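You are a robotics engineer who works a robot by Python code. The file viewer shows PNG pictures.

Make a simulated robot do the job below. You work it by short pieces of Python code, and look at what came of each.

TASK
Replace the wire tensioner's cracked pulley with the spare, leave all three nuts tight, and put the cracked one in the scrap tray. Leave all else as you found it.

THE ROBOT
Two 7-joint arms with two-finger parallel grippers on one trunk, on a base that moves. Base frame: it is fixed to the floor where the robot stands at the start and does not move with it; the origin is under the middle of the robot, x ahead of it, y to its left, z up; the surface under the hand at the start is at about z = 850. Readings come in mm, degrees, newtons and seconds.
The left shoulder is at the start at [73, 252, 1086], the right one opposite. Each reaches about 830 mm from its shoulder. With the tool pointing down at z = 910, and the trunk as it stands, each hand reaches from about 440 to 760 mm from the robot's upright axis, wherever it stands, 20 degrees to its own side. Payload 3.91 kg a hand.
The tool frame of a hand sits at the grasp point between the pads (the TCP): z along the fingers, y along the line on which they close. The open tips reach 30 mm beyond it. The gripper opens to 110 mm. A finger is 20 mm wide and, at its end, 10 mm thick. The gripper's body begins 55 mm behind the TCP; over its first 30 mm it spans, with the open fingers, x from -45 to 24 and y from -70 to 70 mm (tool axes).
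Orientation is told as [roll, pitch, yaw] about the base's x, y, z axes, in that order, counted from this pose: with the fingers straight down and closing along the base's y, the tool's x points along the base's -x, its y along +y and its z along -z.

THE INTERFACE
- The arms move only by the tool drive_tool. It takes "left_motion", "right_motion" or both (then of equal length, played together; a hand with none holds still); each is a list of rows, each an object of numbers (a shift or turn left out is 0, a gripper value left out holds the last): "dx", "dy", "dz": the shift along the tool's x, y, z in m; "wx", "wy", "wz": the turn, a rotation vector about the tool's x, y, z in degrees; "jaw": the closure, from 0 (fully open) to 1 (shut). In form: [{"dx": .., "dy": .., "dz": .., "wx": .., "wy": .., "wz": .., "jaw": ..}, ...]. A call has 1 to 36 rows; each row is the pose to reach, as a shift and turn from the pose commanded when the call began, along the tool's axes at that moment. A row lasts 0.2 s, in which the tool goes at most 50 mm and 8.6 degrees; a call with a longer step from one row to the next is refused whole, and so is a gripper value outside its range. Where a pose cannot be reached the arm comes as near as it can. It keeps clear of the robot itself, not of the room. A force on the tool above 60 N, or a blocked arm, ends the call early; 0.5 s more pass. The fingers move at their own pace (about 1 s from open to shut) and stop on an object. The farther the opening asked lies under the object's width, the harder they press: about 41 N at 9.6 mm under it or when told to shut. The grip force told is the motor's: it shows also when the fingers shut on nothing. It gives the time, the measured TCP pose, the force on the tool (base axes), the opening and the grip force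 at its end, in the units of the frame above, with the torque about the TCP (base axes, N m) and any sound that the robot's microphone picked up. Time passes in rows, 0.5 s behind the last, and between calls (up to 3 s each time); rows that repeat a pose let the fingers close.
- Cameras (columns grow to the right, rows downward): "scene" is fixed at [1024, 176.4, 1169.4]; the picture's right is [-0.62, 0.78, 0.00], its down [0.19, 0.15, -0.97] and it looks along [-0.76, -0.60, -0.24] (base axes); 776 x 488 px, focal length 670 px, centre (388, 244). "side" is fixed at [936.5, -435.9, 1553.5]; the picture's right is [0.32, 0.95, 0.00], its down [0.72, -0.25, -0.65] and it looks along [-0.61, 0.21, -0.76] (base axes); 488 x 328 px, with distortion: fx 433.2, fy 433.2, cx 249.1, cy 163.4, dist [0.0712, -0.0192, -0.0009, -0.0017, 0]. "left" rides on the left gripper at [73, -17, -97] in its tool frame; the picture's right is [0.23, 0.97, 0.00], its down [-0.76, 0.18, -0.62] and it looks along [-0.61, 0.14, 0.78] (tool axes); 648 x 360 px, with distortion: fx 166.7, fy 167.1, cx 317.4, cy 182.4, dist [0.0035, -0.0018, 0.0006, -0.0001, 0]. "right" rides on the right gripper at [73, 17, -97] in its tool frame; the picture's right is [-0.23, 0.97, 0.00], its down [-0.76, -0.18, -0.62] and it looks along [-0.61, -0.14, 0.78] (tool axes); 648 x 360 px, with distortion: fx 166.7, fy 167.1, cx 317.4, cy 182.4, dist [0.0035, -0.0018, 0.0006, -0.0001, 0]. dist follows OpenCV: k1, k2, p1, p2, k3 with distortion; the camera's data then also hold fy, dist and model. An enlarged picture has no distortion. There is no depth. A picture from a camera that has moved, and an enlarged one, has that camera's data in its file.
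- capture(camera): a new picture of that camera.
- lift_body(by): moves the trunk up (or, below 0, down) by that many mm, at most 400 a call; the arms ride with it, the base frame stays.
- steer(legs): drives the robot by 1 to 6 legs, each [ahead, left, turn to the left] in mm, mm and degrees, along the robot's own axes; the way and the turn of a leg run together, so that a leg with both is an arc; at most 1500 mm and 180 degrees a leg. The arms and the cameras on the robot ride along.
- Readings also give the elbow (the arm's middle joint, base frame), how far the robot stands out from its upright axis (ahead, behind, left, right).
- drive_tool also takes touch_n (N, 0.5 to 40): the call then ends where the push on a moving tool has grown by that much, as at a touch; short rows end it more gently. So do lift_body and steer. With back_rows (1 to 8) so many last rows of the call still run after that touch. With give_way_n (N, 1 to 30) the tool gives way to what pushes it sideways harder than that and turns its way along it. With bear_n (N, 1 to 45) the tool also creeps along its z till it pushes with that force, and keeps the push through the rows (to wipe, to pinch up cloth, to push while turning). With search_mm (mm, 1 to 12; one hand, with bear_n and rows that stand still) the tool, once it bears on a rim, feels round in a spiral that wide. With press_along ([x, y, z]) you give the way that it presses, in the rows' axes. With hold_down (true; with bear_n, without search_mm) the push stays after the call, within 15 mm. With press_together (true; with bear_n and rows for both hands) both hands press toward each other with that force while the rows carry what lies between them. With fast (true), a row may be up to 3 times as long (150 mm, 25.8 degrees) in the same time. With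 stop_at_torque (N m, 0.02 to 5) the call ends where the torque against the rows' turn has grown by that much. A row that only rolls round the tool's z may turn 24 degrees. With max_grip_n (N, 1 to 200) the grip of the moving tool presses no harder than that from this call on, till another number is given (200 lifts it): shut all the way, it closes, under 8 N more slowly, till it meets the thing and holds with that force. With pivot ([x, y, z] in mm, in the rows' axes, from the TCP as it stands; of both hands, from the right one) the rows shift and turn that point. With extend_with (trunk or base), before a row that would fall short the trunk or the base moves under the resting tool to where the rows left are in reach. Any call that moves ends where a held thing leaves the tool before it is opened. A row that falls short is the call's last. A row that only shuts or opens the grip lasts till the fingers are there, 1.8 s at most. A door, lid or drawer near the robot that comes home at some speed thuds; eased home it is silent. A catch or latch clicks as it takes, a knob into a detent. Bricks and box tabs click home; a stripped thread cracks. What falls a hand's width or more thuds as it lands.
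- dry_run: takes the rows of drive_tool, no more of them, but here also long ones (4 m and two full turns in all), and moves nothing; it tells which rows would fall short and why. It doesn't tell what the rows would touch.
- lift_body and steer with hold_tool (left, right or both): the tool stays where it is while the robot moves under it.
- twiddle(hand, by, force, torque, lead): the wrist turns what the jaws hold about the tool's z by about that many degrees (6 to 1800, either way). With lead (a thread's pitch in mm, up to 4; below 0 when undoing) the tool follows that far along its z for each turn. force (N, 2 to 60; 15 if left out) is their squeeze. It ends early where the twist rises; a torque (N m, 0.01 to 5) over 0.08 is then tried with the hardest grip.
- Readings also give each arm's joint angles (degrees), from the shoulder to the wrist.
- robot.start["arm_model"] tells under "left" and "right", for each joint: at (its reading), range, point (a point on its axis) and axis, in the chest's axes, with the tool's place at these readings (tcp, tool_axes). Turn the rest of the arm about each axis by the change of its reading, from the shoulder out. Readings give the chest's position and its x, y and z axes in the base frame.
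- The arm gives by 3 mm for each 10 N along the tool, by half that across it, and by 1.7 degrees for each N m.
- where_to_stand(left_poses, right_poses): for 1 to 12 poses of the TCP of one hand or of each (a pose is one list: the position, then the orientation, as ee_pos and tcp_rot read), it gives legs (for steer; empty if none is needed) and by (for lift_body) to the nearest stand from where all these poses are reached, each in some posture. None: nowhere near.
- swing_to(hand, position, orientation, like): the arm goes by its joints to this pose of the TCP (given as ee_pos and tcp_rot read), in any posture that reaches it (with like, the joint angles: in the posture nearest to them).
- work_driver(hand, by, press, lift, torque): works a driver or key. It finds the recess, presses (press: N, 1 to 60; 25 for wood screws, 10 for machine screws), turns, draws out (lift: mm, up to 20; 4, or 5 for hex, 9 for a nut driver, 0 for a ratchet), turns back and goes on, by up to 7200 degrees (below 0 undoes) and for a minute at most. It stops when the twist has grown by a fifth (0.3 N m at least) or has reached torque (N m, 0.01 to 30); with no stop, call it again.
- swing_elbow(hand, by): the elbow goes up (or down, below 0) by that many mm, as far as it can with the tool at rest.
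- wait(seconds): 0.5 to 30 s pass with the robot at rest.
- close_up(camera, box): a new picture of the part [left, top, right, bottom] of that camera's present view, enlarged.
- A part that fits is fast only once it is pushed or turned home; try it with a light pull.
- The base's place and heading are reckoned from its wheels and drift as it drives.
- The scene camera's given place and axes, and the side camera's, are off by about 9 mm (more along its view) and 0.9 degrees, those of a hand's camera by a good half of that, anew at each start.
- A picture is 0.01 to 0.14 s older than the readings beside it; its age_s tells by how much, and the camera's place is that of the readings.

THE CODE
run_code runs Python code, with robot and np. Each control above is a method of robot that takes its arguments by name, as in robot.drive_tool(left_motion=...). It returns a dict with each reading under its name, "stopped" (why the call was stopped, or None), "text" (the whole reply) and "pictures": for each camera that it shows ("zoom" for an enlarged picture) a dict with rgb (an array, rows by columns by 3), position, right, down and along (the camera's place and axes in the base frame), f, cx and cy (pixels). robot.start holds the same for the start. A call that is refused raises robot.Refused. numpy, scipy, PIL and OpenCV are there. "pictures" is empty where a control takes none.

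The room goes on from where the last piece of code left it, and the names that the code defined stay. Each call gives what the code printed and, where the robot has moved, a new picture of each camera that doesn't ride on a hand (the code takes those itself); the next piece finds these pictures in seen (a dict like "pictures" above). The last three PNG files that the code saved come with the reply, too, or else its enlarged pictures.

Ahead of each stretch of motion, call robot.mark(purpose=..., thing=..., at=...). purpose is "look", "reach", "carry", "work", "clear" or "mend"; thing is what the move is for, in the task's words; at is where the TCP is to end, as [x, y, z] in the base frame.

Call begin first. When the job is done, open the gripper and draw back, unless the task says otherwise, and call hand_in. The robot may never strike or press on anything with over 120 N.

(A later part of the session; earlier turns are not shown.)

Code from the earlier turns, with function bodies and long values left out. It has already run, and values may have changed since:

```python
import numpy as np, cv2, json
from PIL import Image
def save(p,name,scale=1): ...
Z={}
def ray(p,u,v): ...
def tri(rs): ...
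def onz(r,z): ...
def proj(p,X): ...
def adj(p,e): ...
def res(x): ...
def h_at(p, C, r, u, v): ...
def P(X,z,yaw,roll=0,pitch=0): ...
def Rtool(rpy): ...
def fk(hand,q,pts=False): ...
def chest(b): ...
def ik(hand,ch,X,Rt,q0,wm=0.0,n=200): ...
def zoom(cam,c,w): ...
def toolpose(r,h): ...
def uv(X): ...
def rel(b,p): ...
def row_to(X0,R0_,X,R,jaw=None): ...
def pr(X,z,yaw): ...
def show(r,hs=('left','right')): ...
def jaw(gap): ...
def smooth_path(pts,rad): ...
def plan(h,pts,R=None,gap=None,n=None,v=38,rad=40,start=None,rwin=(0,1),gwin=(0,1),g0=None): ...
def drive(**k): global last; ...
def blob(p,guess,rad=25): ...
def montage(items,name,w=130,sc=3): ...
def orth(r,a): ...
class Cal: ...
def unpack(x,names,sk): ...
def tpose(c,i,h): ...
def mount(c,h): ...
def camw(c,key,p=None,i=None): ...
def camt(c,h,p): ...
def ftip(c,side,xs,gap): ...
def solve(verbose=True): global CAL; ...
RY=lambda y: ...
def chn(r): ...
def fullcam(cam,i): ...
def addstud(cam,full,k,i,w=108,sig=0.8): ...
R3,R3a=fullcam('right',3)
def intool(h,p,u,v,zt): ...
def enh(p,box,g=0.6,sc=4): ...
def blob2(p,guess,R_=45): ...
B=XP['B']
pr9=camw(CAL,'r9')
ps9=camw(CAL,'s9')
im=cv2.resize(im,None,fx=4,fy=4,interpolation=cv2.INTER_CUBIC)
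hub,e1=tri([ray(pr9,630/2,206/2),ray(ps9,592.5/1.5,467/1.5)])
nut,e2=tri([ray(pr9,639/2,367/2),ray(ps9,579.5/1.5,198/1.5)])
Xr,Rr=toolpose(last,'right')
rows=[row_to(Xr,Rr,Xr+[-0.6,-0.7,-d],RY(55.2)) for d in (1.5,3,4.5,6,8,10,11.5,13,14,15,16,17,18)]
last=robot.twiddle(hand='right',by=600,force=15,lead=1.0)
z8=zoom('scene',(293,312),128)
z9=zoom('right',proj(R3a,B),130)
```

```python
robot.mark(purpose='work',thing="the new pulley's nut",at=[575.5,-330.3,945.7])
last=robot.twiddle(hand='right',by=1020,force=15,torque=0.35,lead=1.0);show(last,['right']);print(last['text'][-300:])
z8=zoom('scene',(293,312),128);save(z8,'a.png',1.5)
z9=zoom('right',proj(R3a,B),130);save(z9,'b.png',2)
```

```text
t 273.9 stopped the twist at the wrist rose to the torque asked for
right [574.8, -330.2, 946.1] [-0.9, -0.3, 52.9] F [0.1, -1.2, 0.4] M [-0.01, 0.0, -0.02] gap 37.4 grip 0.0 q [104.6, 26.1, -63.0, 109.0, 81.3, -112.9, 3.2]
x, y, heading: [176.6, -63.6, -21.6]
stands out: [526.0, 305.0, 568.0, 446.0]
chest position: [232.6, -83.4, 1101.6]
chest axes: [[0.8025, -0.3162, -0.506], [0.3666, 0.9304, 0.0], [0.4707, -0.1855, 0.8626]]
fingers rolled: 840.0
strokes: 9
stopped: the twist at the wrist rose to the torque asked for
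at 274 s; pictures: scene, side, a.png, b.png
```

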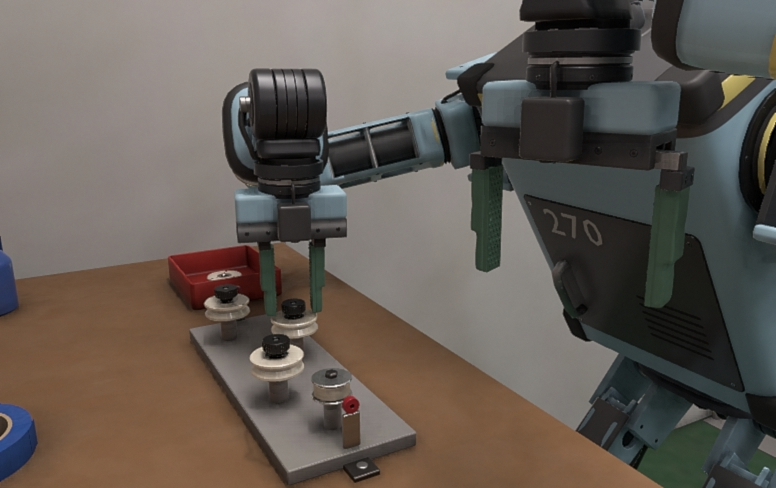

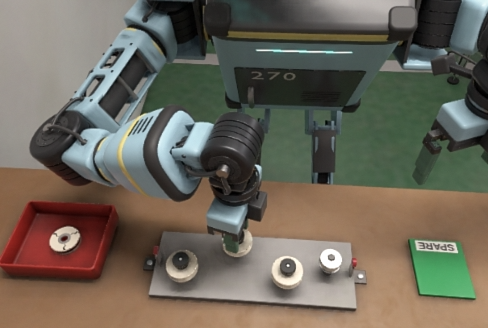

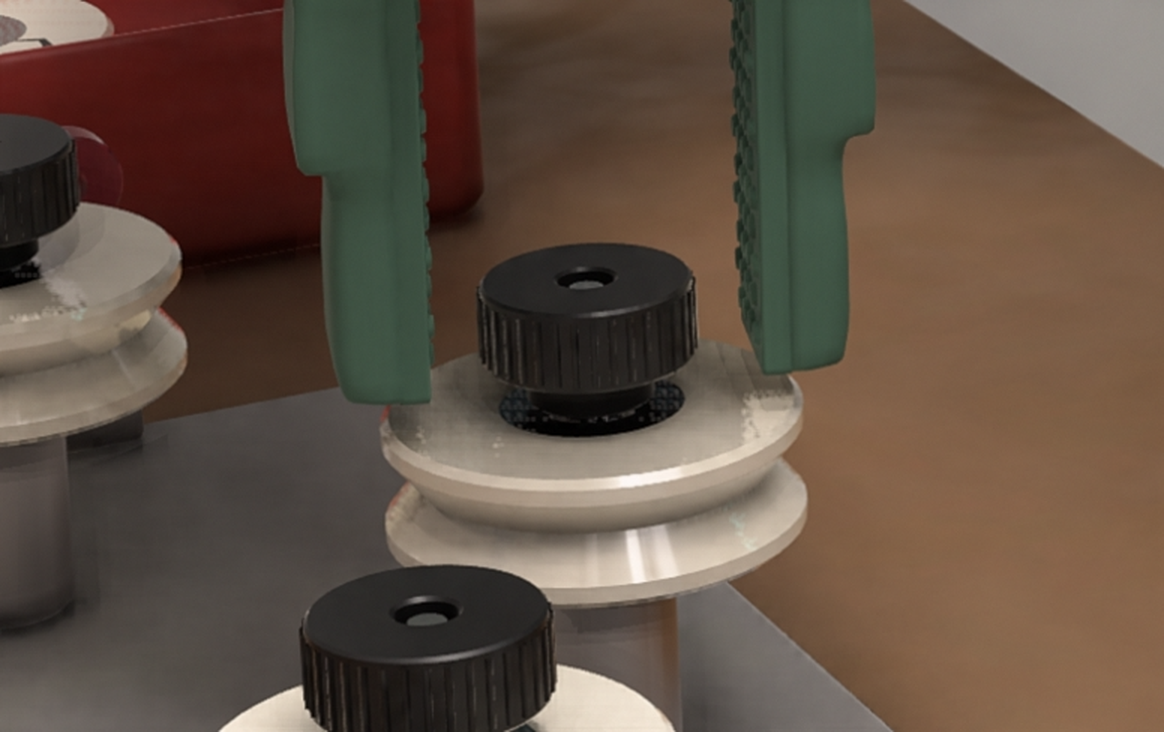

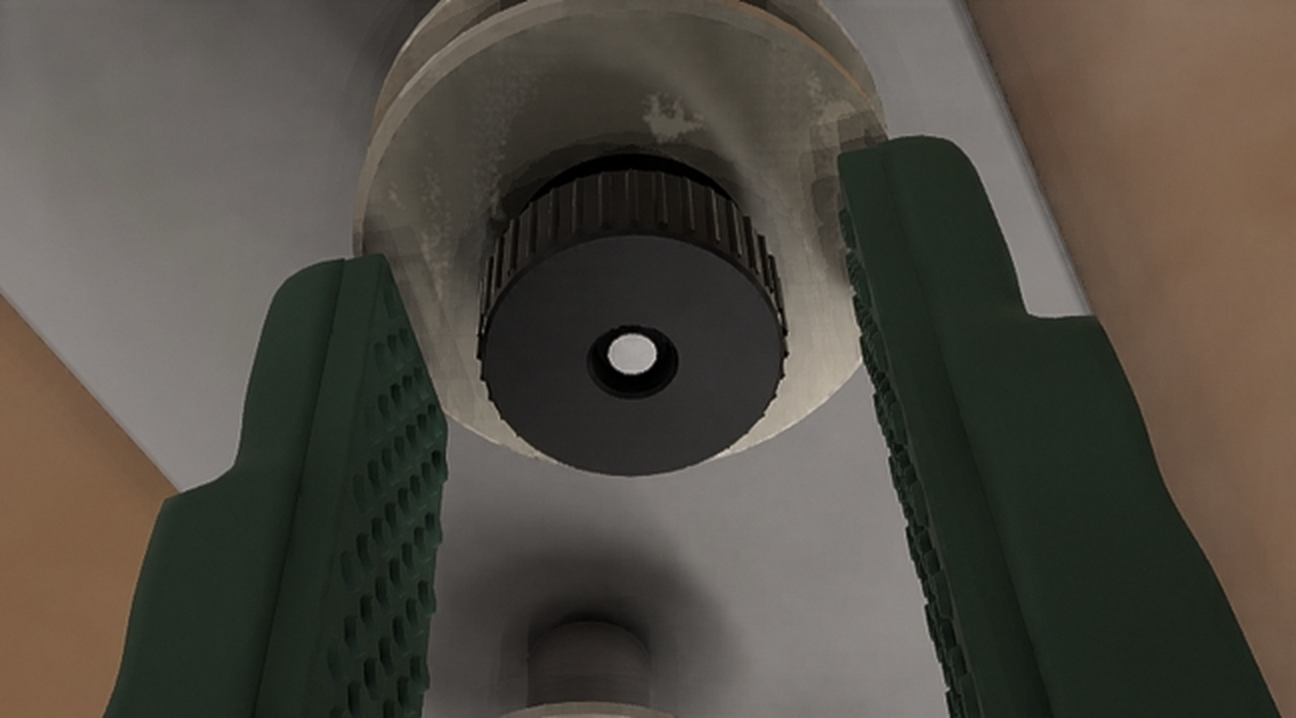

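```python
Xr,Rr=toolpose(last,'right');c9,_=blob2(z9,(316,177),25);st=intool('r',z9,*c9,Xr[2]-B[2]);print(st.round(2))
Bw=Xr+Rr@st;g=row_to(Xr,Rr,[Bw[0],Bw[1],Bw[2]+19.8],RY(52.9));print(g)
robot.mark(purpose='work',thing="the new pulley's nut",at=[float(Bw[0]),float(Bw[1]),945])
drive(right_motion=[dict(g,jaw=jaw(32)),dict(g,jaw=1.0)],max_grip_n=200)
zB0=zoom('scene',(293,312),128)
drive(right_motion=[dict(wz=3.5),dict(wz=7)])
zB1=zoom('scene',(293,312),128)
Image.fromarray(np.vstack([enh(zB0,[300,170,490,290],sc=5),enh(zB1,[300,170,490,290],sc=5)])).save('b.png')
```

```text
[ 0.69 -0.1  20.88]
{'dx': 0.0005827033104311018, 'dy': -0.000409975528370434, 'dz': 0.001082649366017043, 'wx': -0.8999979438145655, 'wy': 0.29999383146624503, 'wz': -0.0023561944901519406}
t 274.6 stopped None
right [575.6, -331.0, 945.5] [-0.3, 0.1, 52.9] F [0.8, 0.6, -0.2] M [0.0, 0.03, 0.01] gap 23.1 grip 41.2 q [106.1, 26.6, -64.7, 108.5, 83.0, -111.6, 3.2]
t 275.4 stopped None
right [575.7, -330.8, 945.4] [-0.3, 0.1, 46.5] F [1.0, -0.3, 0.2] M [-0.03, 0.0, 0.46] gap 23.7 grip 41.2 q [108.0, 27.4, -67.2, 108.5, 84.4, -109.5, 9.7]
at 275 s; pictures: scene, side, b.png
```

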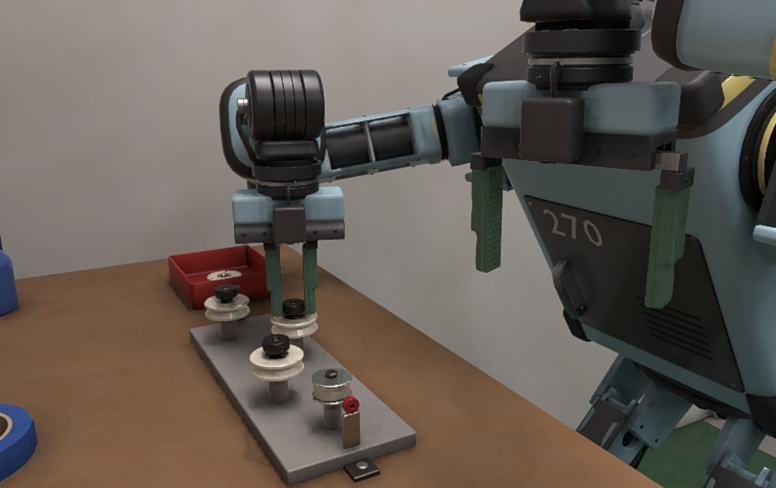

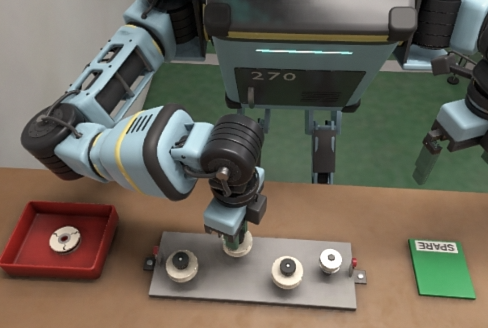

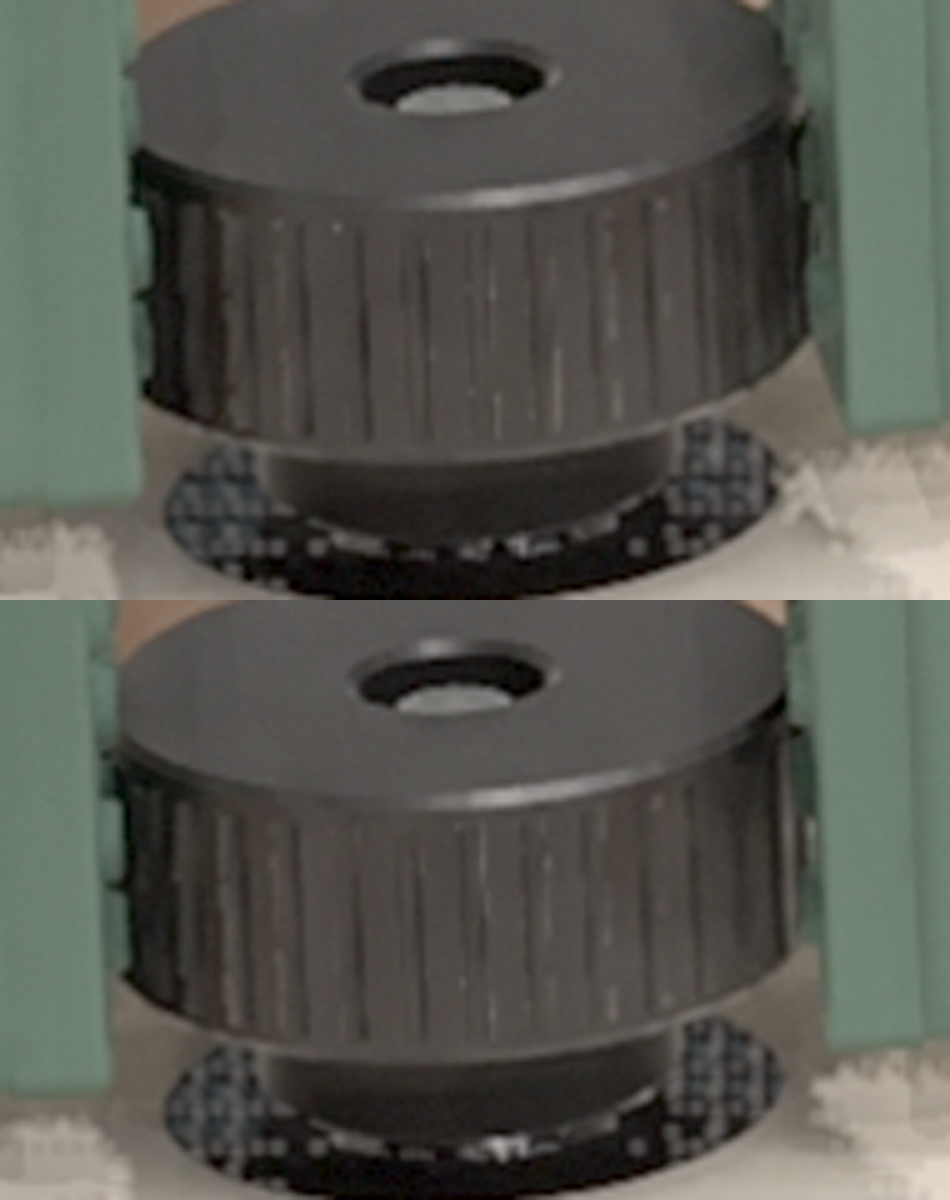

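```python
Xr,Rr=toolpose(last,'right');end=[480,-450,1070]
rr=[dict(jaw=jaw(42))]+plan('right',[[Xr[0],Xr[1],1020],end],RY(30),gap=110,g0=42,rad=45,n=10,rwin=(0.2,1),gwin=(0.15,0.9))
t_=robot.dry_run(right_motion=rr)['text'];print(t_);assert t_.startswith('every row')
robot.mark(purpose='clear',thing="the new pulley's nut",at=end)
drive(right_motion=rr)
f1=robot.close_up(camera='scene',box=[150,230,450,488])['pictures']['zoom'];save(f1,'a.png',1.5)
f2=robot.close_up(camera='side',box=[0,170,380,328])['pictures']['zoom'];save(f2,'b.png',2)
f3=zoom('scene',(270,325),170);save(f3,'c.png',1.5)
```

```text
every row is in reach
t 278.2 stopped None
right [477.2, -448.8, 1070.3] [0.1, 0.2, 29.4] F [0.1, 0.0, 0.6] M [-0.01, 0.01, 0.0] gap 109.1 grip 0.0 q [140.4, 54.5, -82.2, 116.9, 111.9, -105.7, 15.4]
at 278 s; pictures: scene, side, a.png, b.png, c.png
```

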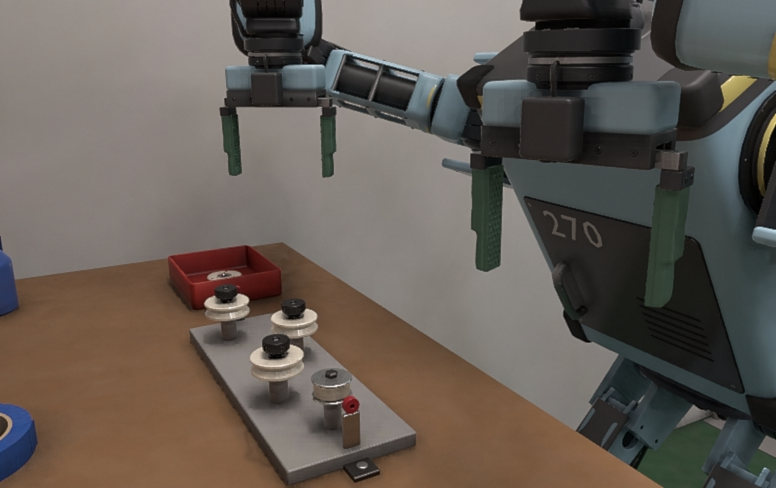

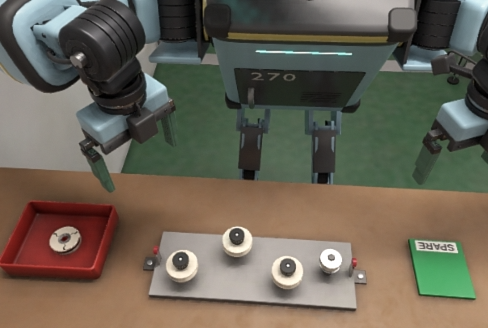

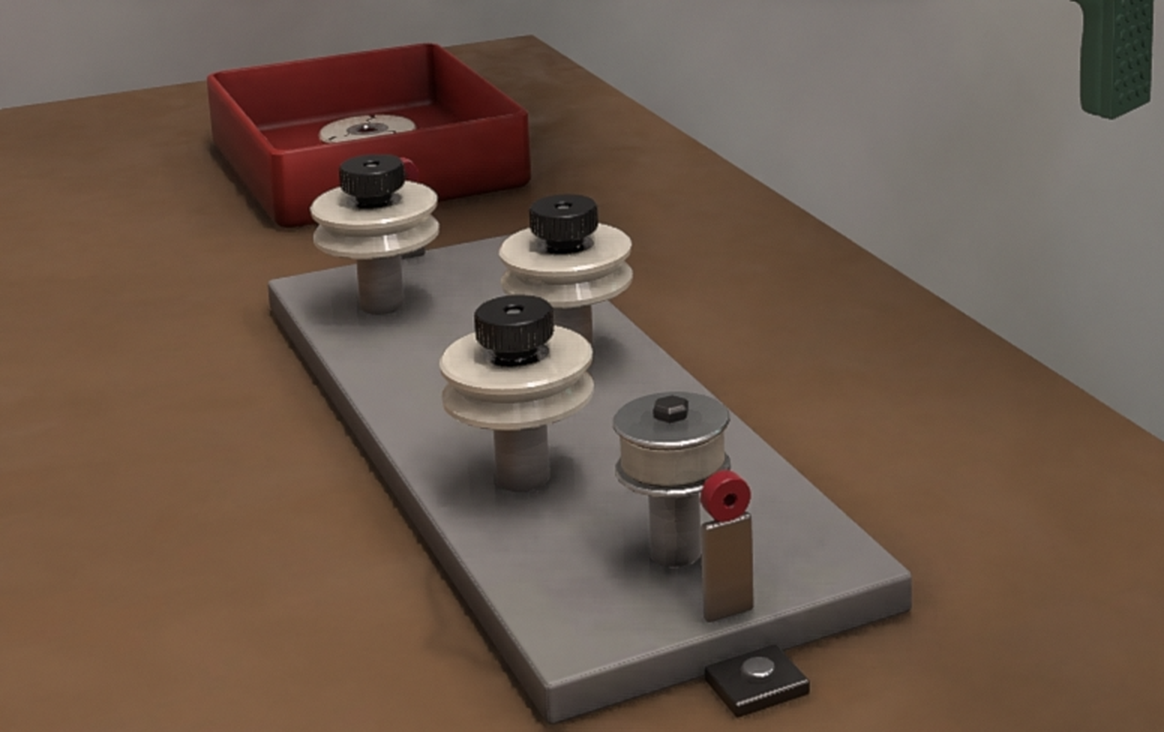

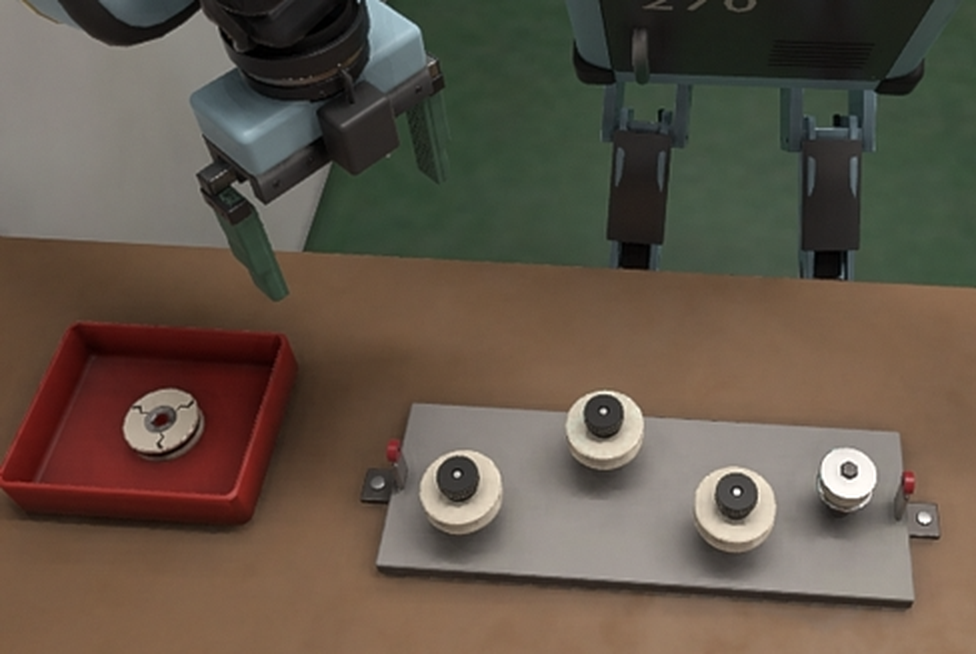

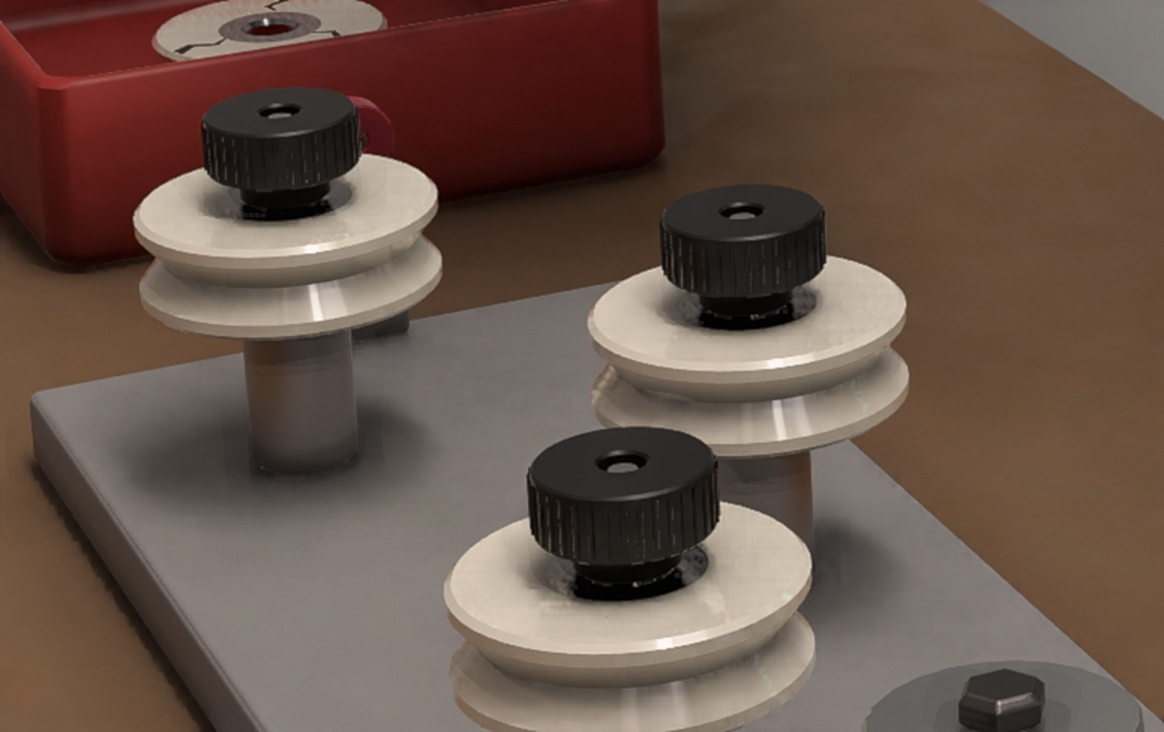

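Request:
hand_in()

```text
Handed in.
```

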